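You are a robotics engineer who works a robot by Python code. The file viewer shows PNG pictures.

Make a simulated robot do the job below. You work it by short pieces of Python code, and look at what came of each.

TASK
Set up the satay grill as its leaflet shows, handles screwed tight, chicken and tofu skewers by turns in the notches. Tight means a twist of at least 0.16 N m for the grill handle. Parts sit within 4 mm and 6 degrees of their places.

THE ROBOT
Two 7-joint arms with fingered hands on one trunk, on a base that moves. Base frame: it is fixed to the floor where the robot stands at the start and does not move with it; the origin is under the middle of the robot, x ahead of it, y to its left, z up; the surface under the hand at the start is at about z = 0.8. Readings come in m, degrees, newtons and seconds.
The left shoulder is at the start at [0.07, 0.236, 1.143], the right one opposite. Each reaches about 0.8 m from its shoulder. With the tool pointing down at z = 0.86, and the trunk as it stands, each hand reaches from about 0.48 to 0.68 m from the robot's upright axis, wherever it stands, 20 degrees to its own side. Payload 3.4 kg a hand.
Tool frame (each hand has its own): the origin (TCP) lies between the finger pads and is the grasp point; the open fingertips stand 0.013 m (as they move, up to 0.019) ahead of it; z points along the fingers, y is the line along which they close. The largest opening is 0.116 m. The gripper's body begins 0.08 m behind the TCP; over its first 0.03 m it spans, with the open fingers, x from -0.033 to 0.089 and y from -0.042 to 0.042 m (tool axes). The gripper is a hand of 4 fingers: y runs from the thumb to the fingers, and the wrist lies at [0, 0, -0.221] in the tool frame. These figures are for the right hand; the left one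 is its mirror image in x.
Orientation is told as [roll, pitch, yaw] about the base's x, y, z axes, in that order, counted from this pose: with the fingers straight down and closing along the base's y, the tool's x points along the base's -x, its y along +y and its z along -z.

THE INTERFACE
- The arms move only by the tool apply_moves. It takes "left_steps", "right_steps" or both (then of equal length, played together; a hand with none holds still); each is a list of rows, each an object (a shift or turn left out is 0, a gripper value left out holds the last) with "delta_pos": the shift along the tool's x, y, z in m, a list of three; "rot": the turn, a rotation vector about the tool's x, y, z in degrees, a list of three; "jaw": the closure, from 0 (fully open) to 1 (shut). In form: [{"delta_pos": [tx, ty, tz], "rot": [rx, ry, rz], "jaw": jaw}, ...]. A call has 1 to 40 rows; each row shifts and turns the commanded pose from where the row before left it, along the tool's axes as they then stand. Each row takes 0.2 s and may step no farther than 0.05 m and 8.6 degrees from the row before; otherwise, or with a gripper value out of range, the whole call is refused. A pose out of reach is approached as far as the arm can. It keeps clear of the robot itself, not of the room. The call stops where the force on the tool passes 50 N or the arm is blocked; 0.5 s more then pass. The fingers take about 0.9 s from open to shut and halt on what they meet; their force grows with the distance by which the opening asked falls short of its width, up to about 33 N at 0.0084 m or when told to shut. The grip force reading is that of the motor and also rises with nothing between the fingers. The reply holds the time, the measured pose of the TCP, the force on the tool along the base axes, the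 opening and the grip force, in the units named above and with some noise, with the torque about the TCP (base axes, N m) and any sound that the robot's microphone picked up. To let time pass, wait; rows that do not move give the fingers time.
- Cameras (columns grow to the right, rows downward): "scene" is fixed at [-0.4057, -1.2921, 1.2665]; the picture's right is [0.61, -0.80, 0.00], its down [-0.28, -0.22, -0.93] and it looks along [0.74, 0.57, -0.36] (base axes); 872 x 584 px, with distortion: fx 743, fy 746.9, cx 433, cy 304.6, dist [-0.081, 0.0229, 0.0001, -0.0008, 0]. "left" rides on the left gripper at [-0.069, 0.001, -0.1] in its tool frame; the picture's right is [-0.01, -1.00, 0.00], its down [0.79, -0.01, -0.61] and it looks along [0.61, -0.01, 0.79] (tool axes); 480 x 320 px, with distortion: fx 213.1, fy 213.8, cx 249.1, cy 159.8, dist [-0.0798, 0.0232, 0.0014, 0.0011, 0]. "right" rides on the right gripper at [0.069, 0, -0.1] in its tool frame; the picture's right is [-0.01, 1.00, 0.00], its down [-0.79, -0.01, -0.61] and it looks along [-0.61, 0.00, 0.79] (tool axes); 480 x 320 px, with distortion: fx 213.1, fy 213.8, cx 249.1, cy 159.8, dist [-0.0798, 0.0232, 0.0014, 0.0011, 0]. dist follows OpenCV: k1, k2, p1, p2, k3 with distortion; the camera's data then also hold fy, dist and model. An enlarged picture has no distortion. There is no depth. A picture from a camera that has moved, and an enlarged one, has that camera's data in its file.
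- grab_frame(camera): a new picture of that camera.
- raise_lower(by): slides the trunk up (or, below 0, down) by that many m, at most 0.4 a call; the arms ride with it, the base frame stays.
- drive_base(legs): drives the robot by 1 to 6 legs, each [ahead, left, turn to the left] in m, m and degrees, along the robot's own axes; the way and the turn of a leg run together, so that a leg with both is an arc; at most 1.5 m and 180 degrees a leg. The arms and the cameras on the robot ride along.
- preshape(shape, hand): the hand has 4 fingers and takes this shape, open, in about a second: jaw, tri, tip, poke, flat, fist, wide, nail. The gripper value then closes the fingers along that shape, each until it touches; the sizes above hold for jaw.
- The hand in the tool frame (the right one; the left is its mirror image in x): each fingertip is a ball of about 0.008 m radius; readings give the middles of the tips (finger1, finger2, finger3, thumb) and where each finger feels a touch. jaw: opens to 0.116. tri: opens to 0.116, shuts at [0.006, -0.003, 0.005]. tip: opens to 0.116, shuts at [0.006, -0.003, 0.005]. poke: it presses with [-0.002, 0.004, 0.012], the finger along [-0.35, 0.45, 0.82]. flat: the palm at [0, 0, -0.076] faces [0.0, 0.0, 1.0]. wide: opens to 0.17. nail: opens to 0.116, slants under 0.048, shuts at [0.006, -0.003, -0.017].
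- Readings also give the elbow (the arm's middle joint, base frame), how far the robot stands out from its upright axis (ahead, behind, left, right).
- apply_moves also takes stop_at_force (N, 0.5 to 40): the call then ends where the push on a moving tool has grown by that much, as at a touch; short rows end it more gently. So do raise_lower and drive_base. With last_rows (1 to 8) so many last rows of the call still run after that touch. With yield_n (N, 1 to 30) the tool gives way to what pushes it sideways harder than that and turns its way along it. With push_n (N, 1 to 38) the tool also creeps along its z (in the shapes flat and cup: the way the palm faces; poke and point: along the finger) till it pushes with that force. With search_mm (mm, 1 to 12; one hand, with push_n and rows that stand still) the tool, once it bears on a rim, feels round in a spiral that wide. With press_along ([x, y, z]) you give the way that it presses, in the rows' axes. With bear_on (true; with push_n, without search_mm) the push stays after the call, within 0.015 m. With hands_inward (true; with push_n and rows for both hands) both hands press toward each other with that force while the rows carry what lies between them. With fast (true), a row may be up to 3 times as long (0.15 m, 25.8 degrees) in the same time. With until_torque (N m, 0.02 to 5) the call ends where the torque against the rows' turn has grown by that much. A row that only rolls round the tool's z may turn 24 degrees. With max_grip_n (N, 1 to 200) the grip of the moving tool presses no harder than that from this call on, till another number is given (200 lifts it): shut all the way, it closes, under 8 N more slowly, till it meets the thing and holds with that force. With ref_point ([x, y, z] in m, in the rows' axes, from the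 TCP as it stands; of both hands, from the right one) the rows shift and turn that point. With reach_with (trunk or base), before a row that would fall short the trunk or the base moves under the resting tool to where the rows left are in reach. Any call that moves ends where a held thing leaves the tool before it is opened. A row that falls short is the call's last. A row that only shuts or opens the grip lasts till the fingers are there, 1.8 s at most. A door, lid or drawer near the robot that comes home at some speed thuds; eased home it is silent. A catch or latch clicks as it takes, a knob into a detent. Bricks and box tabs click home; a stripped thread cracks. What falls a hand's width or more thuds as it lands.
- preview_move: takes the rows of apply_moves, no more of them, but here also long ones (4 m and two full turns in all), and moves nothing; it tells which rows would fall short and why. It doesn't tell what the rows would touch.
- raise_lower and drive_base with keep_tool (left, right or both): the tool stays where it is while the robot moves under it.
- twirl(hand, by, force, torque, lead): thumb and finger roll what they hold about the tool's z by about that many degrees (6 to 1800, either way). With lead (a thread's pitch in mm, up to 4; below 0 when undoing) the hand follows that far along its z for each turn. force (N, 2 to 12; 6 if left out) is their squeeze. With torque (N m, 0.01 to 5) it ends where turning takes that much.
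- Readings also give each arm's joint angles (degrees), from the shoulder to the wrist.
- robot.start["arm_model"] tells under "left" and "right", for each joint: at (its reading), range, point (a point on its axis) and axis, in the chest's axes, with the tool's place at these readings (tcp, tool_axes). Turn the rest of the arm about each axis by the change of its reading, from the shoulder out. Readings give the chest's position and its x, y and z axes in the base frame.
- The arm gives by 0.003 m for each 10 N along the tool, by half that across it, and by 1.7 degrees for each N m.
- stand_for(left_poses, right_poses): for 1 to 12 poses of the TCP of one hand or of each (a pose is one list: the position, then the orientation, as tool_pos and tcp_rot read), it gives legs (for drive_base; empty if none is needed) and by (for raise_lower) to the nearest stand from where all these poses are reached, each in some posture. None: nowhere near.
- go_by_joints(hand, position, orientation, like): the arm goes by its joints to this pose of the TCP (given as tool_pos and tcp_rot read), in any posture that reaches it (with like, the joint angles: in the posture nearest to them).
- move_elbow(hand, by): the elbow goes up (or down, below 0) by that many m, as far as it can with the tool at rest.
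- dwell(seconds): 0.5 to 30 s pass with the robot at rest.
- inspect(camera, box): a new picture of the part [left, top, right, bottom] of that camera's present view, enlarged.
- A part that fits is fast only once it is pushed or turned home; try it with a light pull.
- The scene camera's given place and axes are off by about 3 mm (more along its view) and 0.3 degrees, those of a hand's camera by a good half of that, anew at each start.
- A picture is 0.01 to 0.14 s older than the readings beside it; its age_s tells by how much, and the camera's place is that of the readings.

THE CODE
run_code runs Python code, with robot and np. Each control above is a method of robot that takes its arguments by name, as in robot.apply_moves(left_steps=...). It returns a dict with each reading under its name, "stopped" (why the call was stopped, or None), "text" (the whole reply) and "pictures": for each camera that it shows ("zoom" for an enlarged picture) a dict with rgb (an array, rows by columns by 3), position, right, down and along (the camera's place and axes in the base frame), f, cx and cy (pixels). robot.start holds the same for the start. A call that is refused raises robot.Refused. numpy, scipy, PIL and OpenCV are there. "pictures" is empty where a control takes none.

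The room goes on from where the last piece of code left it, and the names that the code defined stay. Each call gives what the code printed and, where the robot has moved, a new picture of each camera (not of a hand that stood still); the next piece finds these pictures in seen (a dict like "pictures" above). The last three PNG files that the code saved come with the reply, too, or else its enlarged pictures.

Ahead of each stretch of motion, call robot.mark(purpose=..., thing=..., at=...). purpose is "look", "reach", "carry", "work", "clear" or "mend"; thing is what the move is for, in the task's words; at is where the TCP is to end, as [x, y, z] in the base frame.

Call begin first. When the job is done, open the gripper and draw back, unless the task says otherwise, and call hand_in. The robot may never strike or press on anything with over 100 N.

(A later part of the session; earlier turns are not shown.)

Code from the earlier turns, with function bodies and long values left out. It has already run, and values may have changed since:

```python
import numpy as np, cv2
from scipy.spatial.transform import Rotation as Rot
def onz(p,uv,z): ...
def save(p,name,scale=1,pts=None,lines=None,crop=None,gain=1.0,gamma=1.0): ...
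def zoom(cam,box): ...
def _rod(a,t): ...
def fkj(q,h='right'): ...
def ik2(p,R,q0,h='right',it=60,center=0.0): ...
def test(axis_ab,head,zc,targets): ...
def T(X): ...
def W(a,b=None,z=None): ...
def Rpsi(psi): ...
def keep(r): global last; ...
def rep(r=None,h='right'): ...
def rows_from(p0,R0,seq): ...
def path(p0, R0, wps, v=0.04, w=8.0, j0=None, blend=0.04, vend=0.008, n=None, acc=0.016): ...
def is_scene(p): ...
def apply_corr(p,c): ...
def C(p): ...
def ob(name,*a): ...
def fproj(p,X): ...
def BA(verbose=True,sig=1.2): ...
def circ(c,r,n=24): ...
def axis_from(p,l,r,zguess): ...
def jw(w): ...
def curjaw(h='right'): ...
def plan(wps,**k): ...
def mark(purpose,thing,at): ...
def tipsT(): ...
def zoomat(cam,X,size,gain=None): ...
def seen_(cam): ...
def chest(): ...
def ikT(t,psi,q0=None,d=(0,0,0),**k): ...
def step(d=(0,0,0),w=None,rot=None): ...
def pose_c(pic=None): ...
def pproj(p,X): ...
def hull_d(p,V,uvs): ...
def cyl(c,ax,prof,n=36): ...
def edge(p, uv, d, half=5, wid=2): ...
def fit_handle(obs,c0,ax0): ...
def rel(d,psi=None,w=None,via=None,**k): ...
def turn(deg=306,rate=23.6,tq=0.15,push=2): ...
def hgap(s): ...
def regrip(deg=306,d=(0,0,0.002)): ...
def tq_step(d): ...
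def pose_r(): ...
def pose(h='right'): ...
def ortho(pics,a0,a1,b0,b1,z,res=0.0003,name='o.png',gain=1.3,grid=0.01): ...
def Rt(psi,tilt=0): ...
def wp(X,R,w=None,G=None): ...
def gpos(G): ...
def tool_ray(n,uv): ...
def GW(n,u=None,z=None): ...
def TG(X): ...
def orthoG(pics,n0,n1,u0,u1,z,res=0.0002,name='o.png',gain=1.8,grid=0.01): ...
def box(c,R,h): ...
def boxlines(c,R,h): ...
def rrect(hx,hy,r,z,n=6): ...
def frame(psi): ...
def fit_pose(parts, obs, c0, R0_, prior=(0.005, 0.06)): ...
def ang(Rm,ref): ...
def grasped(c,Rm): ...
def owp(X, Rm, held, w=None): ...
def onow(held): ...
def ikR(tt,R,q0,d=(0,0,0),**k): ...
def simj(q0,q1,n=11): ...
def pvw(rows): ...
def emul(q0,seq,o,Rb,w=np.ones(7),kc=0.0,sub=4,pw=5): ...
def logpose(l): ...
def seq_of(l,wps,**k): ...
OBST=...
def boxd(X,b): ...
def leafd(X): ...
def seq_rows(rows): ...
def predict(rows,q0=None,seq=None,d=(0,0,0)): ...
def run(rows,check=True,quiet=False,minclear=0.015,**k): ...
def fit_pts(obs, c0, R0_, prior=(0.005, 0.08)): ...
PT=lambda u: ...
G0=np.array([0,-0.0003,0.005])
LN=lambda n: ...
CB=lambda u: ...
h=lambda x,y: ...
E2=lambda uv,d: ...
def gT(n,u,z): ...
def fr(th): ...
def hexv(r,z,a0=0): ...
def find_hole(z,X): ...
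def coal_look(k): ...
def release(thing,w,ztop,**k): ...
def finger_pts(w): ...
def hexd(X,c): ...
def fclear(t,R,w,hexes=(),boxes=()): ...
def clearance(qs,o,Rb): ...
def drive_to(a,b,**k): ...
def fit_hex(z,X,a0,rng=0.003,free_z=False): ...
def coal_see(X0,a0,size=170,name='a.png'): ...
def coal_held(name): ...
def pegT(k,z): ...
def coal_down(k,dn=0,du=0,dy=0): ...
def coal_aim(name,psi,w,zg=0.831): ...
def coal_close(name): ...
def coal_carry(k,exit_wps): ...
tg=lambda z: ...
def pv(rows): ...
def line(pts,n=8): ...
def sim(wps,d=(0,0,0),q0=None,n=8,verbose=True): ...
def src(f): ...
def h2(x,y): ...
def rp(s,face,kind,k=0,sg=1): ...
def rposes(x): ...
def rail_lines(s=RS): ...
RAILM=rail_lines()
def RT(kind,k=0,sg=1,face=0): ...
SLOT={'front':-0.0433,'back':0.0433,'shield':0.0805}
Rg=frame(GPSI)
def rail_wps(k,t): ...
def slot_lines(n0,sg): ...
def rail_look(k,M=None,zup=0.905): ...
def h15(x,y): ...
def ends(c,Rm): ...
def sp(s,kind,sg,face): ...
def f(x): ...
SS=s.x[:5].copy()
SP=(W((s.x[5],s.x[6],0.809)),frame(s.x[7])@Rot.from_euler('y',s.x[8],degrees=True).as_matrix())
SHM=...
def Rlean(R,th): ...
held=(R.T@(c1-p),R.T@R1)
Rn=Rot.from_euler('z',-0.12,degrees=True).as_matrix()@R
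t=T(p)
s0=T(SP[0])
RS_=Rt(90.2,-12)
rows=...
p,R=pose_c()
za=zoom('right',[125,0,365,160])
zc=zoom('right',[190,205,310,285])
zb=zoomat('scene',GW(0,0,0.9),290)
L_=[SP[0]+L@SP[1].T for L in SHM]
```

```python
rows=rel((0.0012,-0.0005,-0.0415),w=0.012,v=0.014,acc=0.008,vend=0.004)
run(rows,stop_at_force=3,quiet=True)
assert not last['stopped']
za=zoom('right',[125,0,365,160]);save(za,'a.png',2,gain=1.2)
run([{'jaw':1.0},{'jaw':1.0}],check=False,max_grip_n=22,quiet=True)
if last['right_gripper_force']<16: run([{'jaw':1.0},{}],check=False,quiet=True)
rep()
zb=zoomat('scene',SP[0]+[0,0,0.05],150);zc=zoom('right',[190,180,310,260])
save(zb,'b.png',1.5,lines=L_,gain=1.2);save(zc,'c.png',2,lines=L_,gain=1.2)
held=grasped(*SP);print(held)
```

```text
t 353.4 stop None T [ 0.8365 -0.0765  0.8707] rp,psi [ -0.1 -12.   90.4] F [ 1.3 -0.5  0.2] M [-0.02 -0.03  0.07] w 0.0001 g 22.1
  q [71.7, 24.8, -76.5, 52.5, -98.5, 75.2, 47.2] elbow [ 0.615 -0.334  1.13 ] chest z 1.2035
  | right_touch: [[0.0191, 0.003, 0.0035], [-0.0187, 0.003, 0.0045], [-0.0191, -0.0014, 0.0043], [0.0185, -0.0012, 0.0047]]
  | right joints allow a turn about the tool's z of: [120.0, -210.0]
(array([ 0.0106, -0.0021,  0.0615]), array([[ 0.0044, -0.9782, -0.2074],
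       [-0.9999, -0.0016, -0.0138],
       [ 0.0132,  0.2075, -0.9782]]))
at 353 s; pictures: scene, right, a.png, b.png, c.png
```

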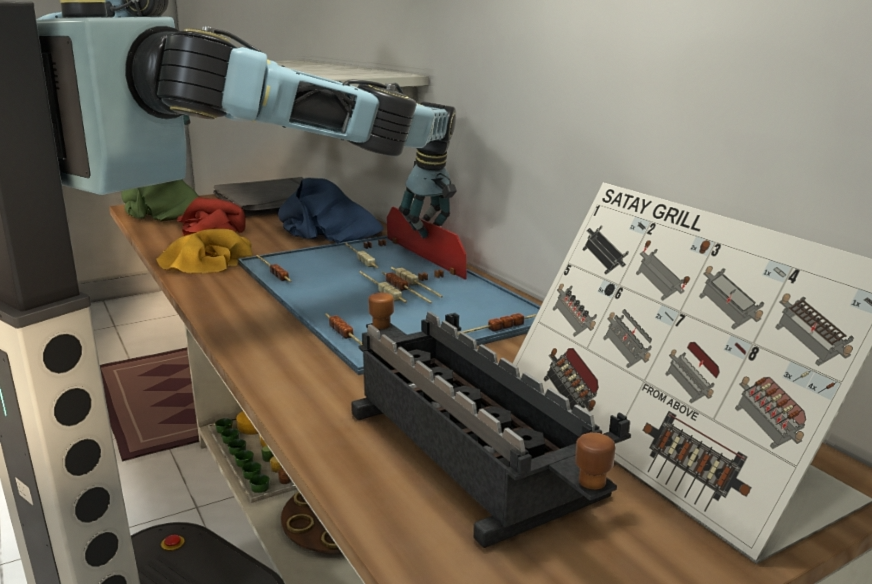

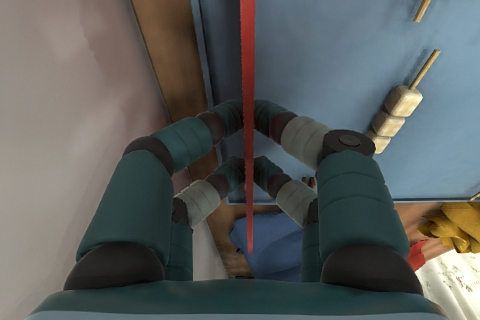

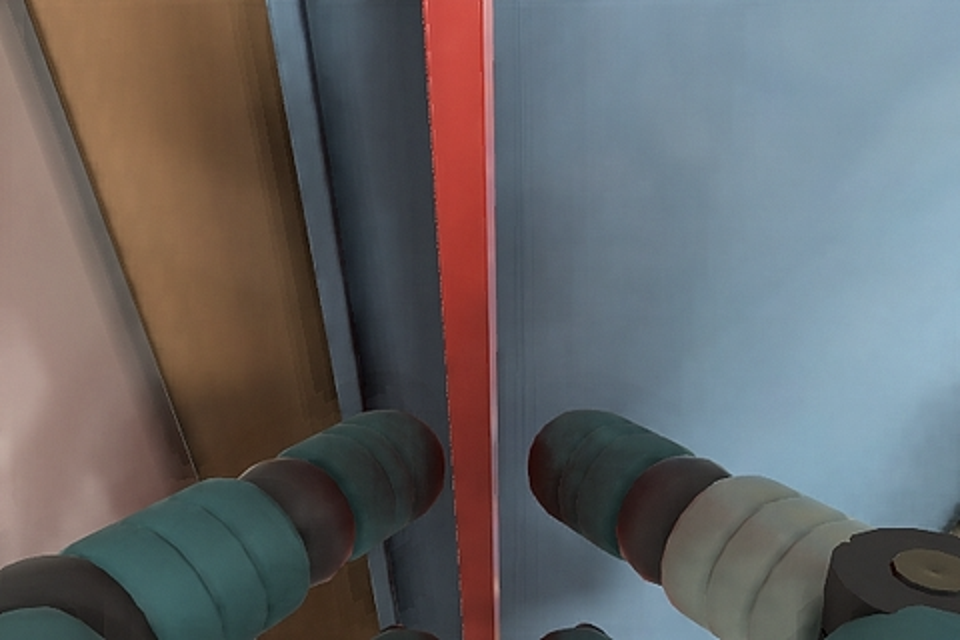

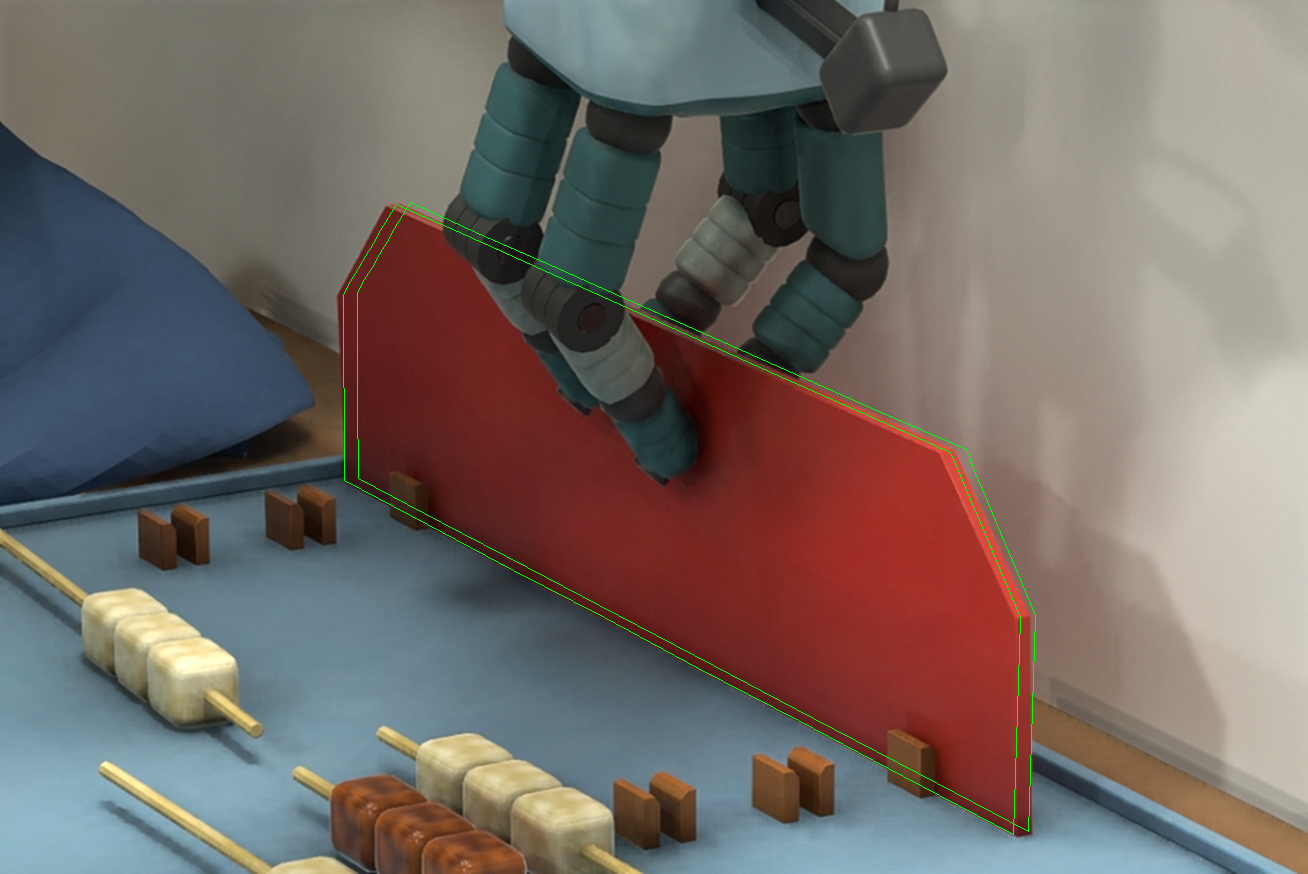

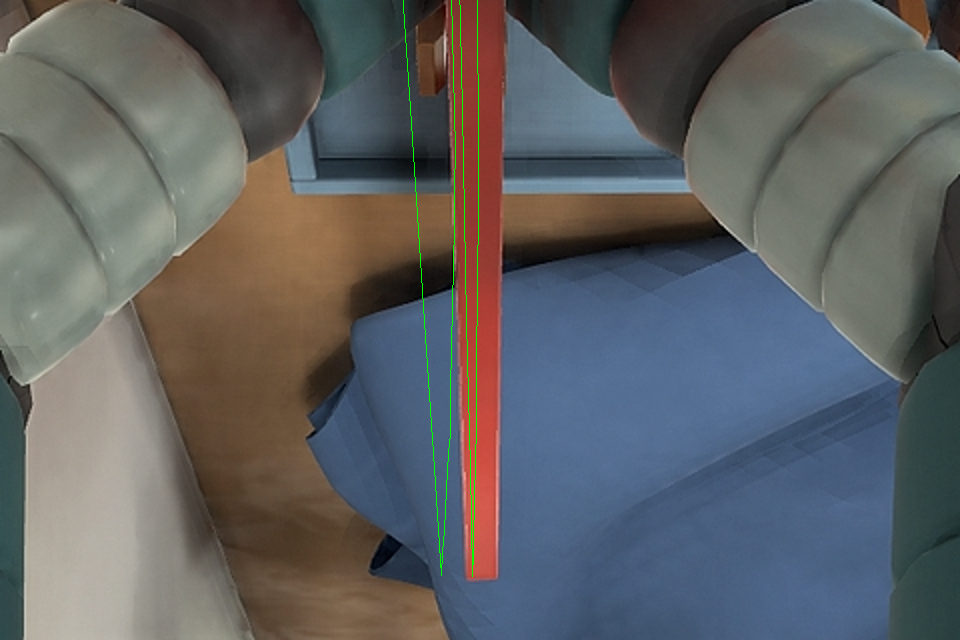

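```python
Rh=np.array([[0.008,-0.9782,-0.2075],[-1,-0.008,0],[0,0.2075,-0.9782]]);Rh=Rot.from_matrix(Rh).as_matrix()
held=(np.array([0.0106,0.0003,0.0615]),Rh)
OBST.pop('shield0')
mark('carry','shield',owp(gT(SLOT['shield'],0,0.8856),Rg,held)[0])
p,R=pose();t=T(p)
rows=plan([(t+[0.0008,0,0.028],R,None),(t+[-0.012,-0.05,0.06],R,None),owp((0.70,-0.38,0.935),Rg,held),owp(gT(0.095,0.10,0.935),Rg,held),owp(gT(SLOT['shield']+0.001,0.001,0.928),Rg,held),owp(gT(SLOT['shield']+0.001,-0.0005,0.915),Rg,held)],blend=0.015)
run(rows)
ends(*onow(held))
za,zb,zc=rail_look('shield',SHM,0.915)
```

```text
pred q [72, 120, -88, 71, -66, 86, -30] elbow [ 0.349 -0.615  1.24 ] err 0.0 clear {'wall': (0.038, 'palm'), 'table': (0.108, 'cam'), 'shelf': (0.114, 'wrist')}
t 359.1 stop None T [ 0.6037 -0.7333  0.9757] rp,psi [  0.  -12.3  91. ] F [ 0.4 -1.5 -2.4] M [-0.02 -0.03  0.  ] w 0.0001 g 22.0
  q [70.9, 120.1, -88.1, 72.0, -65.5, 85.1, -29.3] elbow [ 0.35  -0.619  1.245] chest z 1.2052
  | right_touch: [[0.0191, 0.0034, 0.0036], [-0.0183, 0.0026, 0.0042], [-0.0185, -0.0005, 0.004], [0.0194, -0.0013, 0.0038]]
  | right joints allow a turn about the tool's z of: [210.0, -140.0]
centre [ 81.6   1.3 913.2] rot [ 0.3   0.06 -0.05] L [ 81.8 161.3 914. ] R [  81.5 -158.7  912.3]
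at 359 s; pictures: scene, right, a.png, b.png, c.png
```

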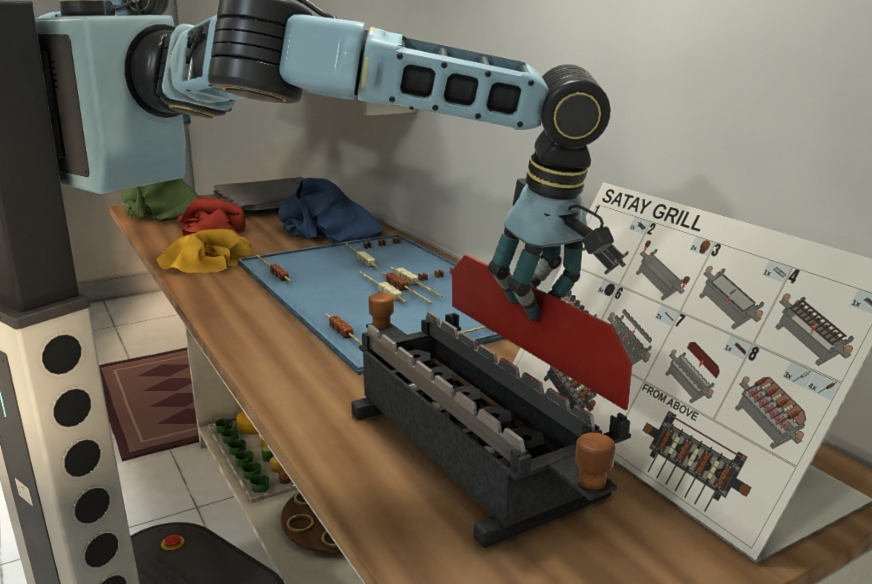

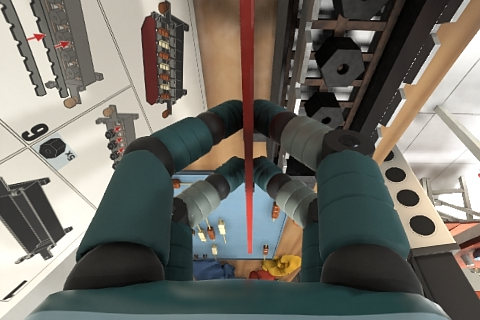

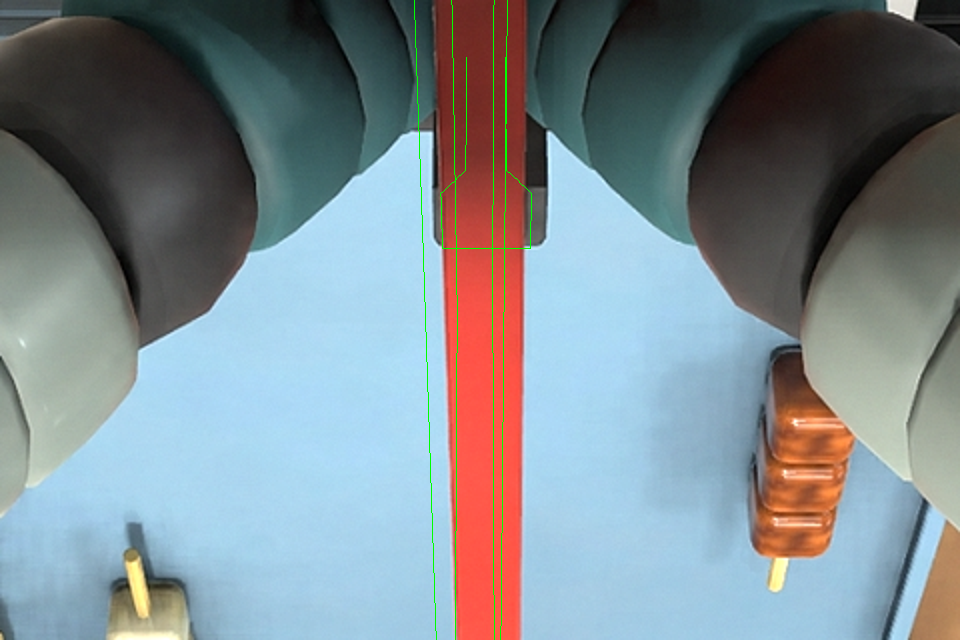

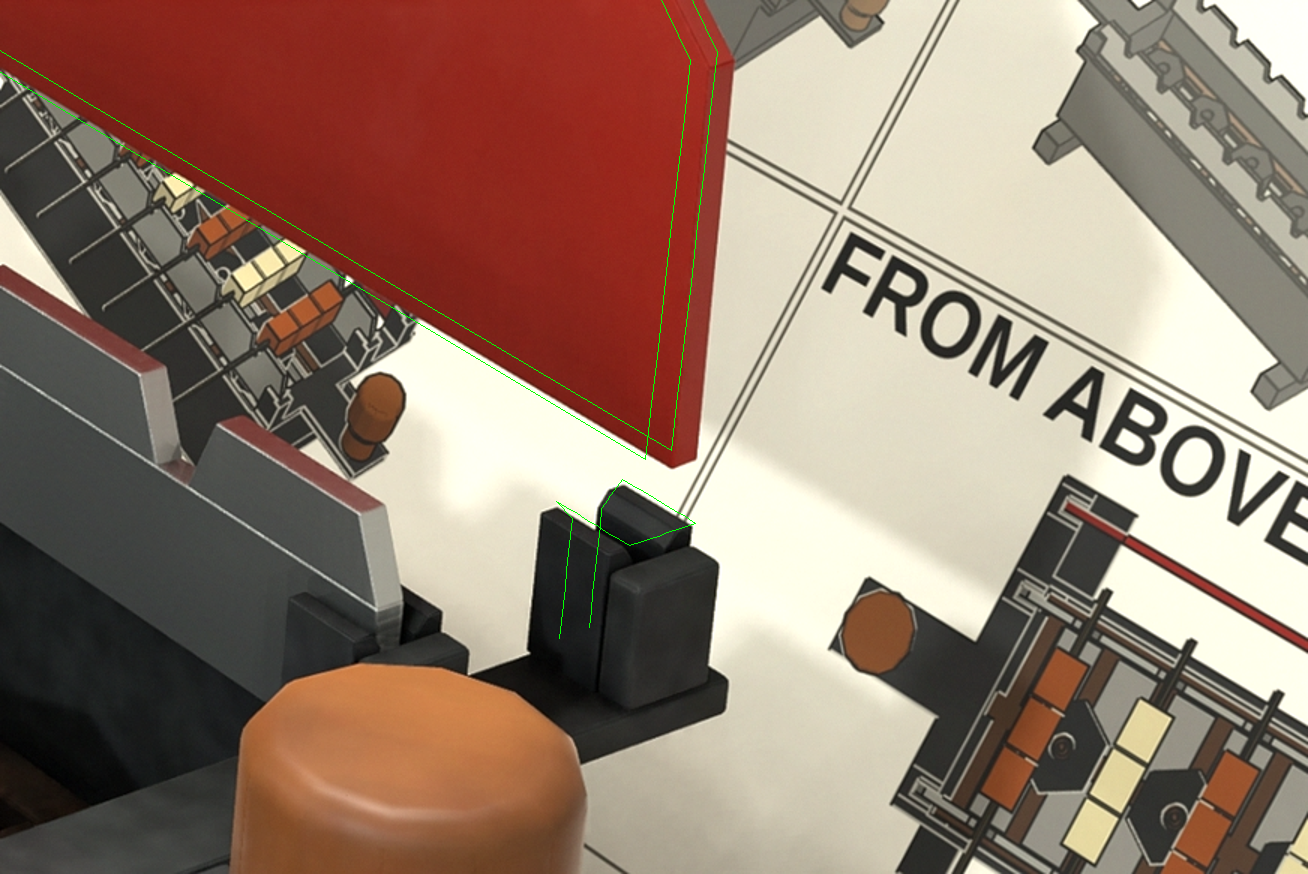

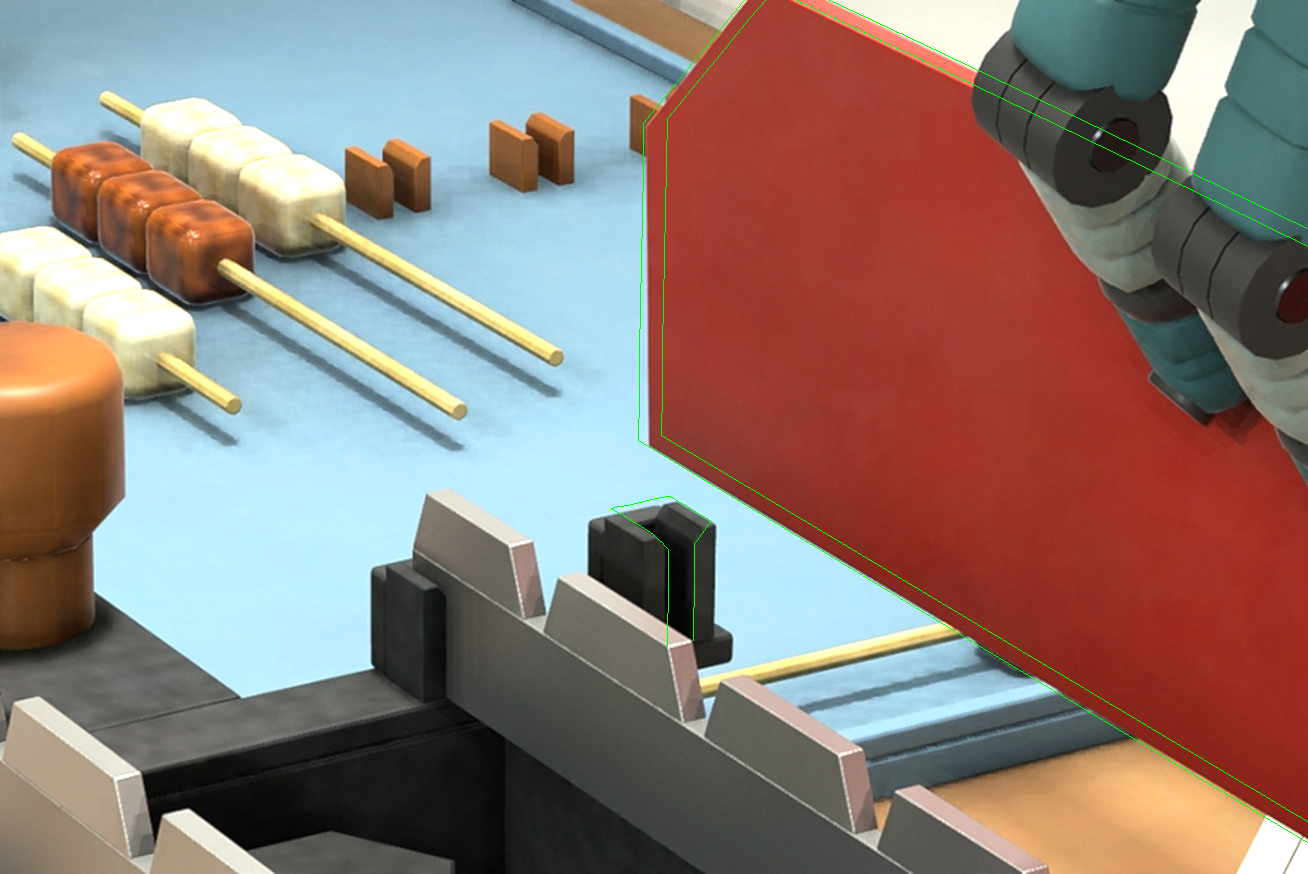

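```python
def ST(kind,sg,face): return sp(SS,kind,sg,face)
zw=zoomat('scene',GW(0.08,0,0.96),230)
obs=[(zb,ST('bot',-1,-1),h15(672,468)),(zb,ST('bot',-1,1),h15(696,459)),(zb,ST('sh',-1,-1),h15(709,68)),(zb,ST('sh',-1,1),h15(733,60)),(zc,ST('bot',1,-1),h15(650,446)),(zc,ST('sh',1,-1),h15(645,127))]
def TL(face): return (np.array(ST('top',1,face))*[1,0.2,1],np.array(ST('top',1,face))*[1,0.6,1])
obsh=[(za,TL(1),h2(437,0)),(za,TL(1),h2(456,639)),(za,TL(-1),h2(526,0)),(za,TL(-1),h2(520,639))]
c0,R0=onow(held);ends(c0,R0)
c1,R1=fit_pts(obs,c0,R0,prior=(0.0015,0.015));ends(c1,R1)
c2,R2=fit_pts(obs+obsh,c0,R0,prior=(0.0015,0.015));ends(c2,R2)
save(zw,'a.png',1.5,lines=[c2+L@R2.T for L in SHM],gain=1.3)
print('R bracket',[(TG(onz(zb,h15(*uv),0.8856))*1000).round(1) for uv in [(529,652),(599,690),(630,710),(707,681)]])
print('hand bracket',[(TG(onz(za,h2(*uv),0.904))*1000).round(1) for uv in [(433,190),(548,190)]])
```

```text
centre [ 81.6   1.3 913.2] rot [ 0.3   0.06 -0.05] L [ 81.8 161.3 914. ] R [  81.5 -158.7  912.3]
res [-1.  -0.4  0.5 -0.9 -0.8  0.9  1.2  0.2 -0.9 -0.6  1.   1. ] sd [1.28 0.7  0.65] [0.14 0.3  0.11]
centre [ 81.8  -1.9 913.6] rot [ 0.3  -1.47  0.1 ] L [ 81.5 158.1 914.5] R [  82.1 -161.9  912.8]
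res [-1.2 -0.8  0.3 -1.3 -0.4  1.1  1.5  0.5 -1.2 -0.6  1.2  1.3 -0.7 -0.1  1.3 -0.1] sd [0.51 0.26 0.24] [0.1  0.27 0.07]
centre [ 82.7  -0.8 913. ] rot [ 0.35 -1.37  0.19] L [ 82.2 159.2 914. ] R [  83.2 -160.8  912. ]
R bracket [array([  73.1, -150.5,  885.6]), array([  74.1, -160.6,  885.6]), array([  74.1, -165.5,  885.6]), array([  85.9, -165.3,  885.6])]
hand bracket [array([ 86.4, 149.3, 904. ]), array([ 73.7, 149.4, 904. ])]
at 359 s; pictures: a.png
```

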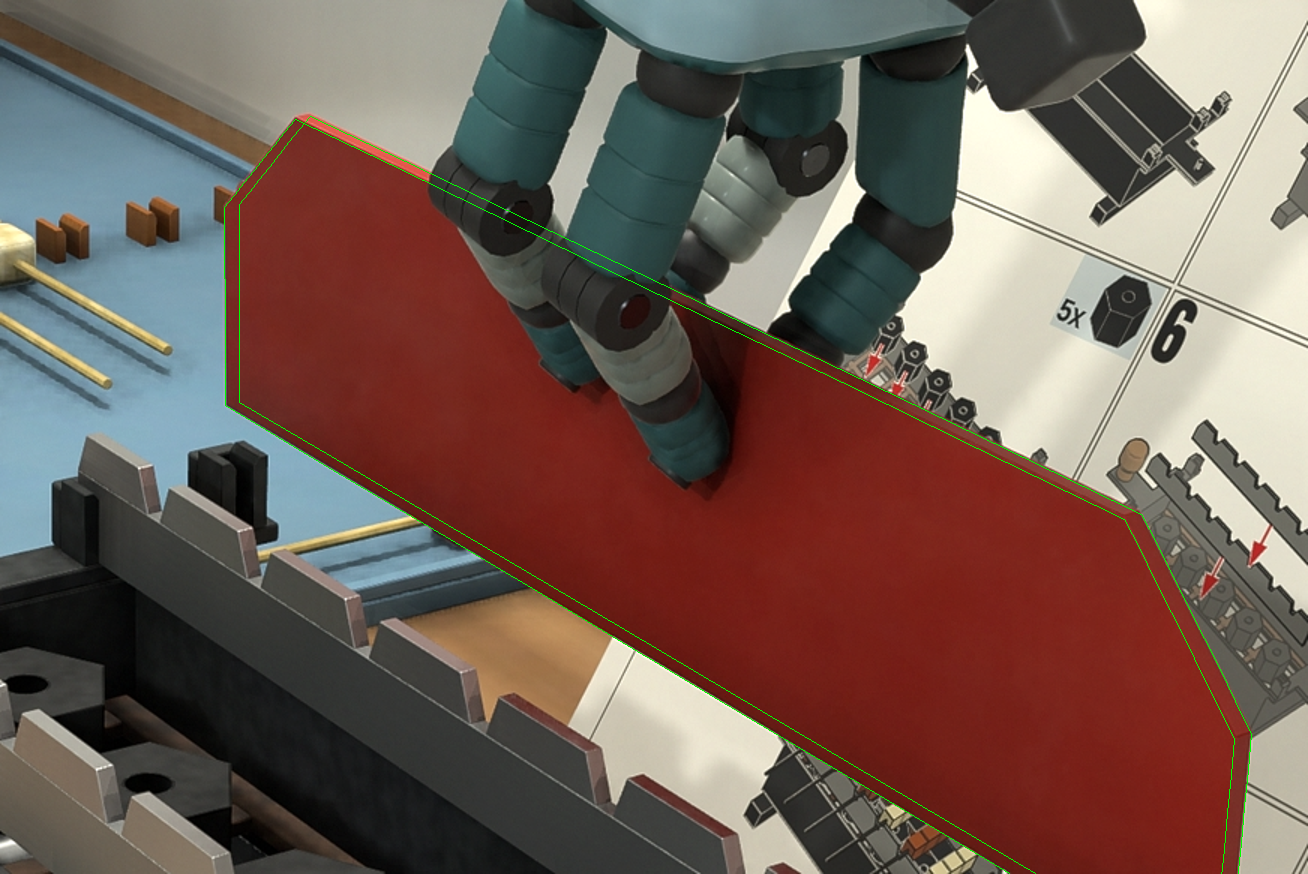

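```python
SLOT['shield']=0.080
p,R=pose();held=(R.T@(c2-p),R.T@R2)
Rtar=Rg@Rot.from_euler('y',-0.3,degrees=True).as_matrix()
rows=plan([owp(gT(SLOT['shield']+0.0002,-0.0002,0.907),Rtar,held)],v=0.003,acc=0.002,vend=0.001)
run(rows,check=False,quiet=True,stop_at_force=3);print(len(rows))
ends(*onow(held))
za,zb,zc=rail_look('shield',SHM,0.915)
```

```text
4
centre [ 81.1  -1.1 906.9] rot [-0.1  -0.24  0.17] L [ 80.6 158.9 906.6] R [  81.6 -161.1  907.2]
at 360 s; pictures: scene, right, a.png, b.png, c.png
```

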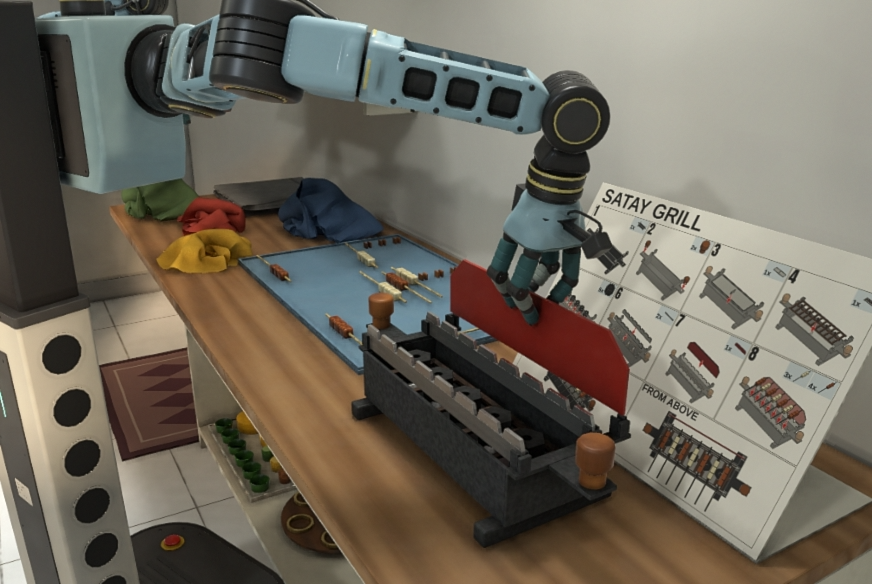

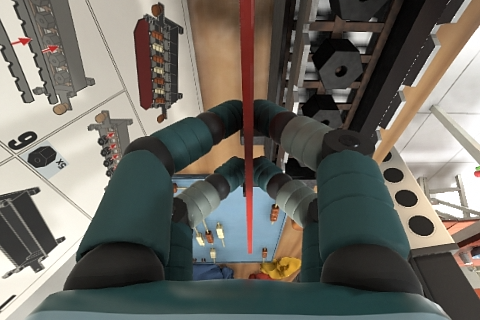

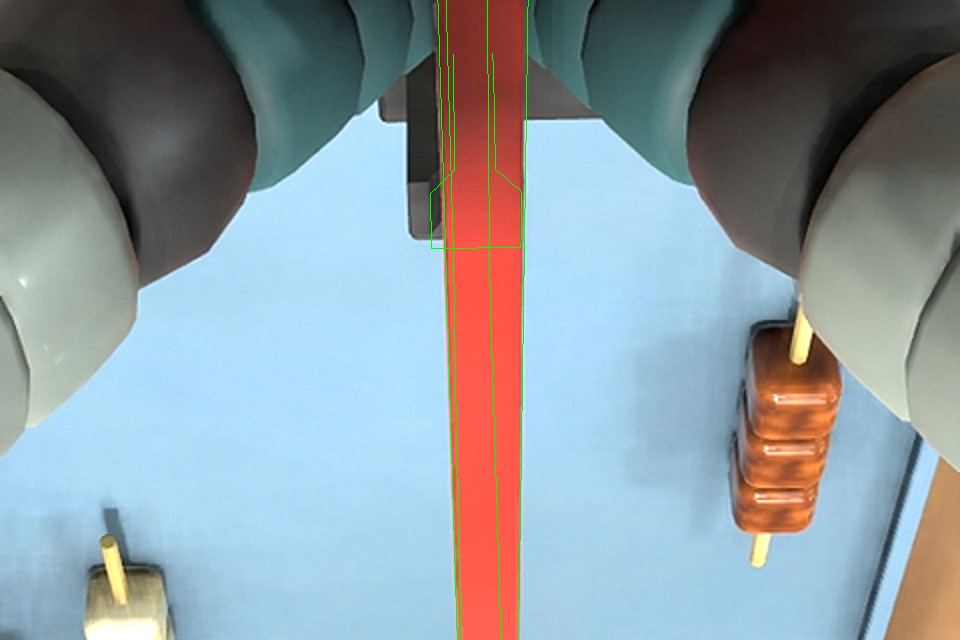

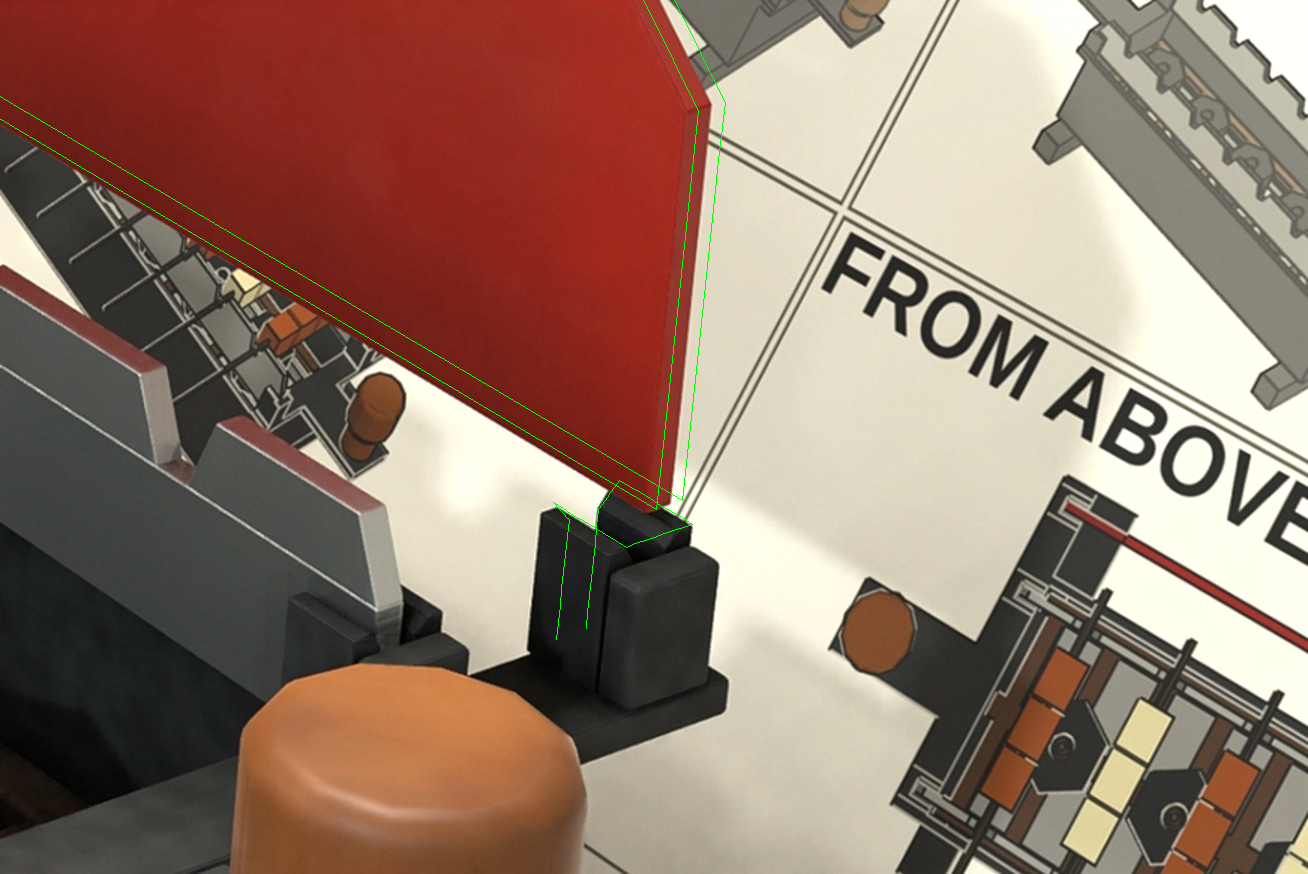

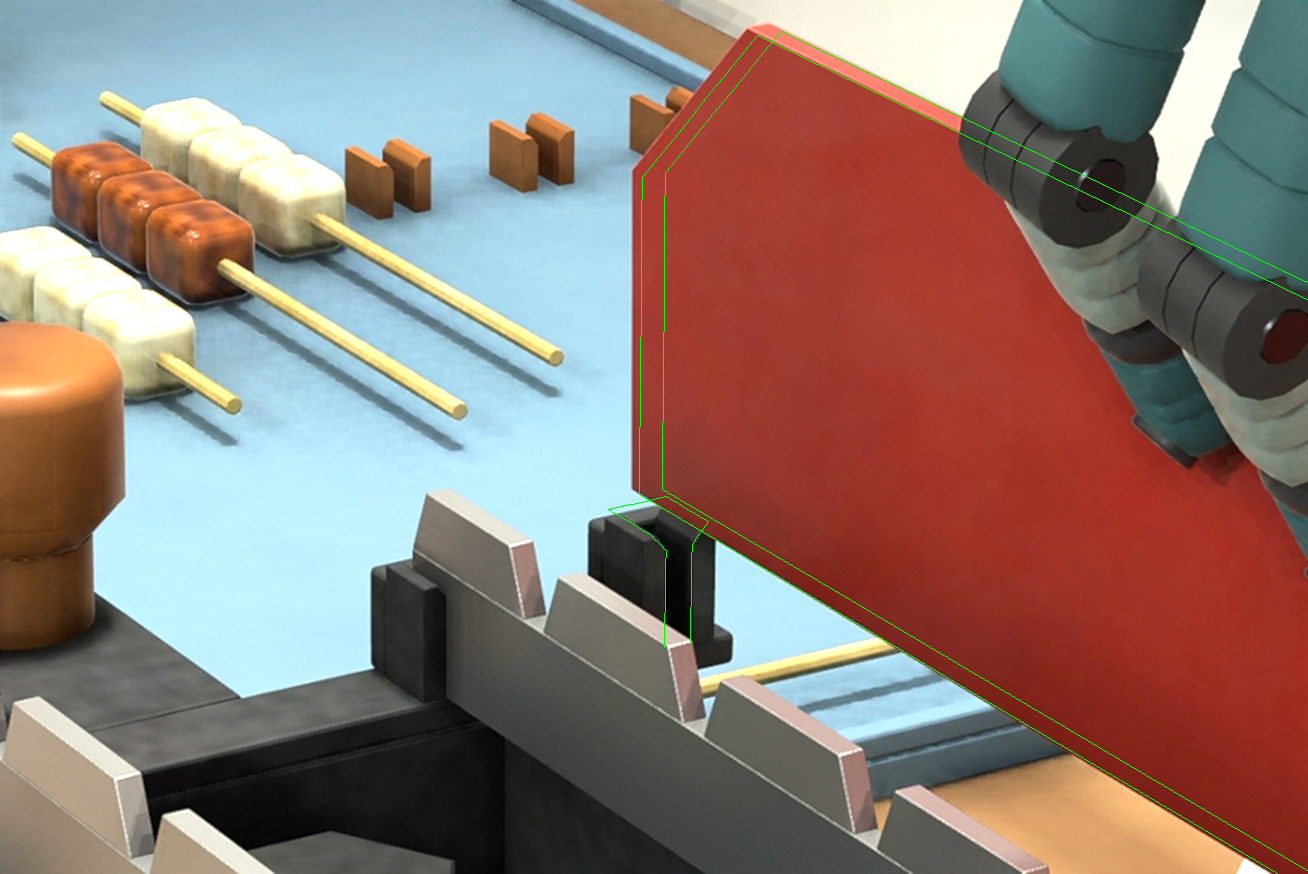

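```python
obs=[(zb,ST('bot',-1,-1),h15(646,513)),(zb,ST('bot',-1,1),h15(670,504)),(zb,ST('sh',-1,-1),h15(686,110)),(zb,ST('sh',-1,1),h15(711,101)),(zc,ST('bot',1,-1),h15(632,488)),(zc,ST('sh',1,-1),h15(633,172)),(zc,ST('top',1,-1),h15(749,28))]
Xb=onz(za,h2(408,185),0.904);dn=0.0864-TG(Xb)[0];print(dn)
zs=dict(za);zs['position']=np.array(za['position'])+W((dn,0,0))
obsh=[(zs,TL(1),h2(436,0)),(zs,TL(1),h2(455,639)),(zs,TL(-1),h2(526,0)),(zs,TL(-1),h2(520,639))]
c0,R0=onow(held);ends(c0,R0)
c1,R1=fit_pts(obs,c0,R0,prior=(0.0012,0.01));ends(c1,R1)
c2,R2=fit_pts(obs+obsh,c0,R0,prior=(0.0012,0.01));ends(c2,R2)
```

```text
-0.0009593304245909817
centre [ 81.1  -1.1 906.9] rot [-0.1  -0.24  0.17] L [ 80.6 158.9 906.6] R [  81.6 -161.1  907.2]
res [-1.3 -1.3  0.3 -1.4 -0.2  0.7  1.1  1.2 -0.2  0.2  0.7 -0.7 -0.3  1. ] sd [1.4  0.75 0.68] [0.09 0.19 0.1 ]
centre [ 78.7  -1.9 908.2] rot [-0.   -0.32  0.  ] L [ 78.7 158.1 908.2] R [  78.7 -161.9  908.2]
res [-1.3 -2.4  0.2 -2.5  0.1  0.9  1.3  1.3 -0.4 -0.1  0.7 -0.4 -0.1  1.7  0.1  0.5  0.3 -1.3] sd [0.33 0.15 0.17] [0.08 0.19 0.04]
centre [ 80.3  -0.  907.2] rot [ 0.08 -0.31  0.16] L [ 79.8 160.  907.4] R [  80.7 -160.   906.9]
at 360 s; pictures: none, as the robot has not moved
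```

```python
p,R=pose();held=(R.T@(c2-p),R.T@R2)
rows=[step((0,0,-d)) for d in (0.0015,0.002,0.0025,0.0035,0.004,0.004,0.003,0.002,0.0015)]
run(rows,check=False,stop_at_force=4,quiet=True)
ends(*onow(held))
za,zb,zc=rail_look('shield',SHM,0.915)
```

```text
t 362.4 stop stopped in row 7 (right hand): the force on the tool changed by as much as was asked; the commanded pose now lies on the row's line, as far along as the tool got T [ 0.6034 -0.7302  0.9568] rp,psi [  1.3 -11.   90.6] F [-0.2  1.   0.2] M [-0.394  0.01  -0.03 ] w 0.0001 g 21.8
  q [70.1, 119.4, -90.5, 72.9, -65.7, 82.1, -28.5] elbow [ 0.352 -0.618  1.24 ] chest z 1.2051
  | right_touch: [[0.0194, 0.0023, 0.0038], [-0.0187, 0.0033, 0.0042], [-0.0198, -0.0008, 0.004], [0.0183, -0.0015, 0.0036]]
  | right joints allow a turn about the tool's z of: [210.0, -140.0]
  | stopped in row 7 (right hand): the force on the tool changed by as much as was asked; the commanded pose now lies on the row's line, as far along as the tool got
centre [ 79.4   0.2 895.6] rot [-0.73 -0.18  0.05] L [ 79.3 160.2 893.6] R [  79.6 -159.8  897.6]
at 362 s; pictures: scene, right, a.png, b.png, c.png
```

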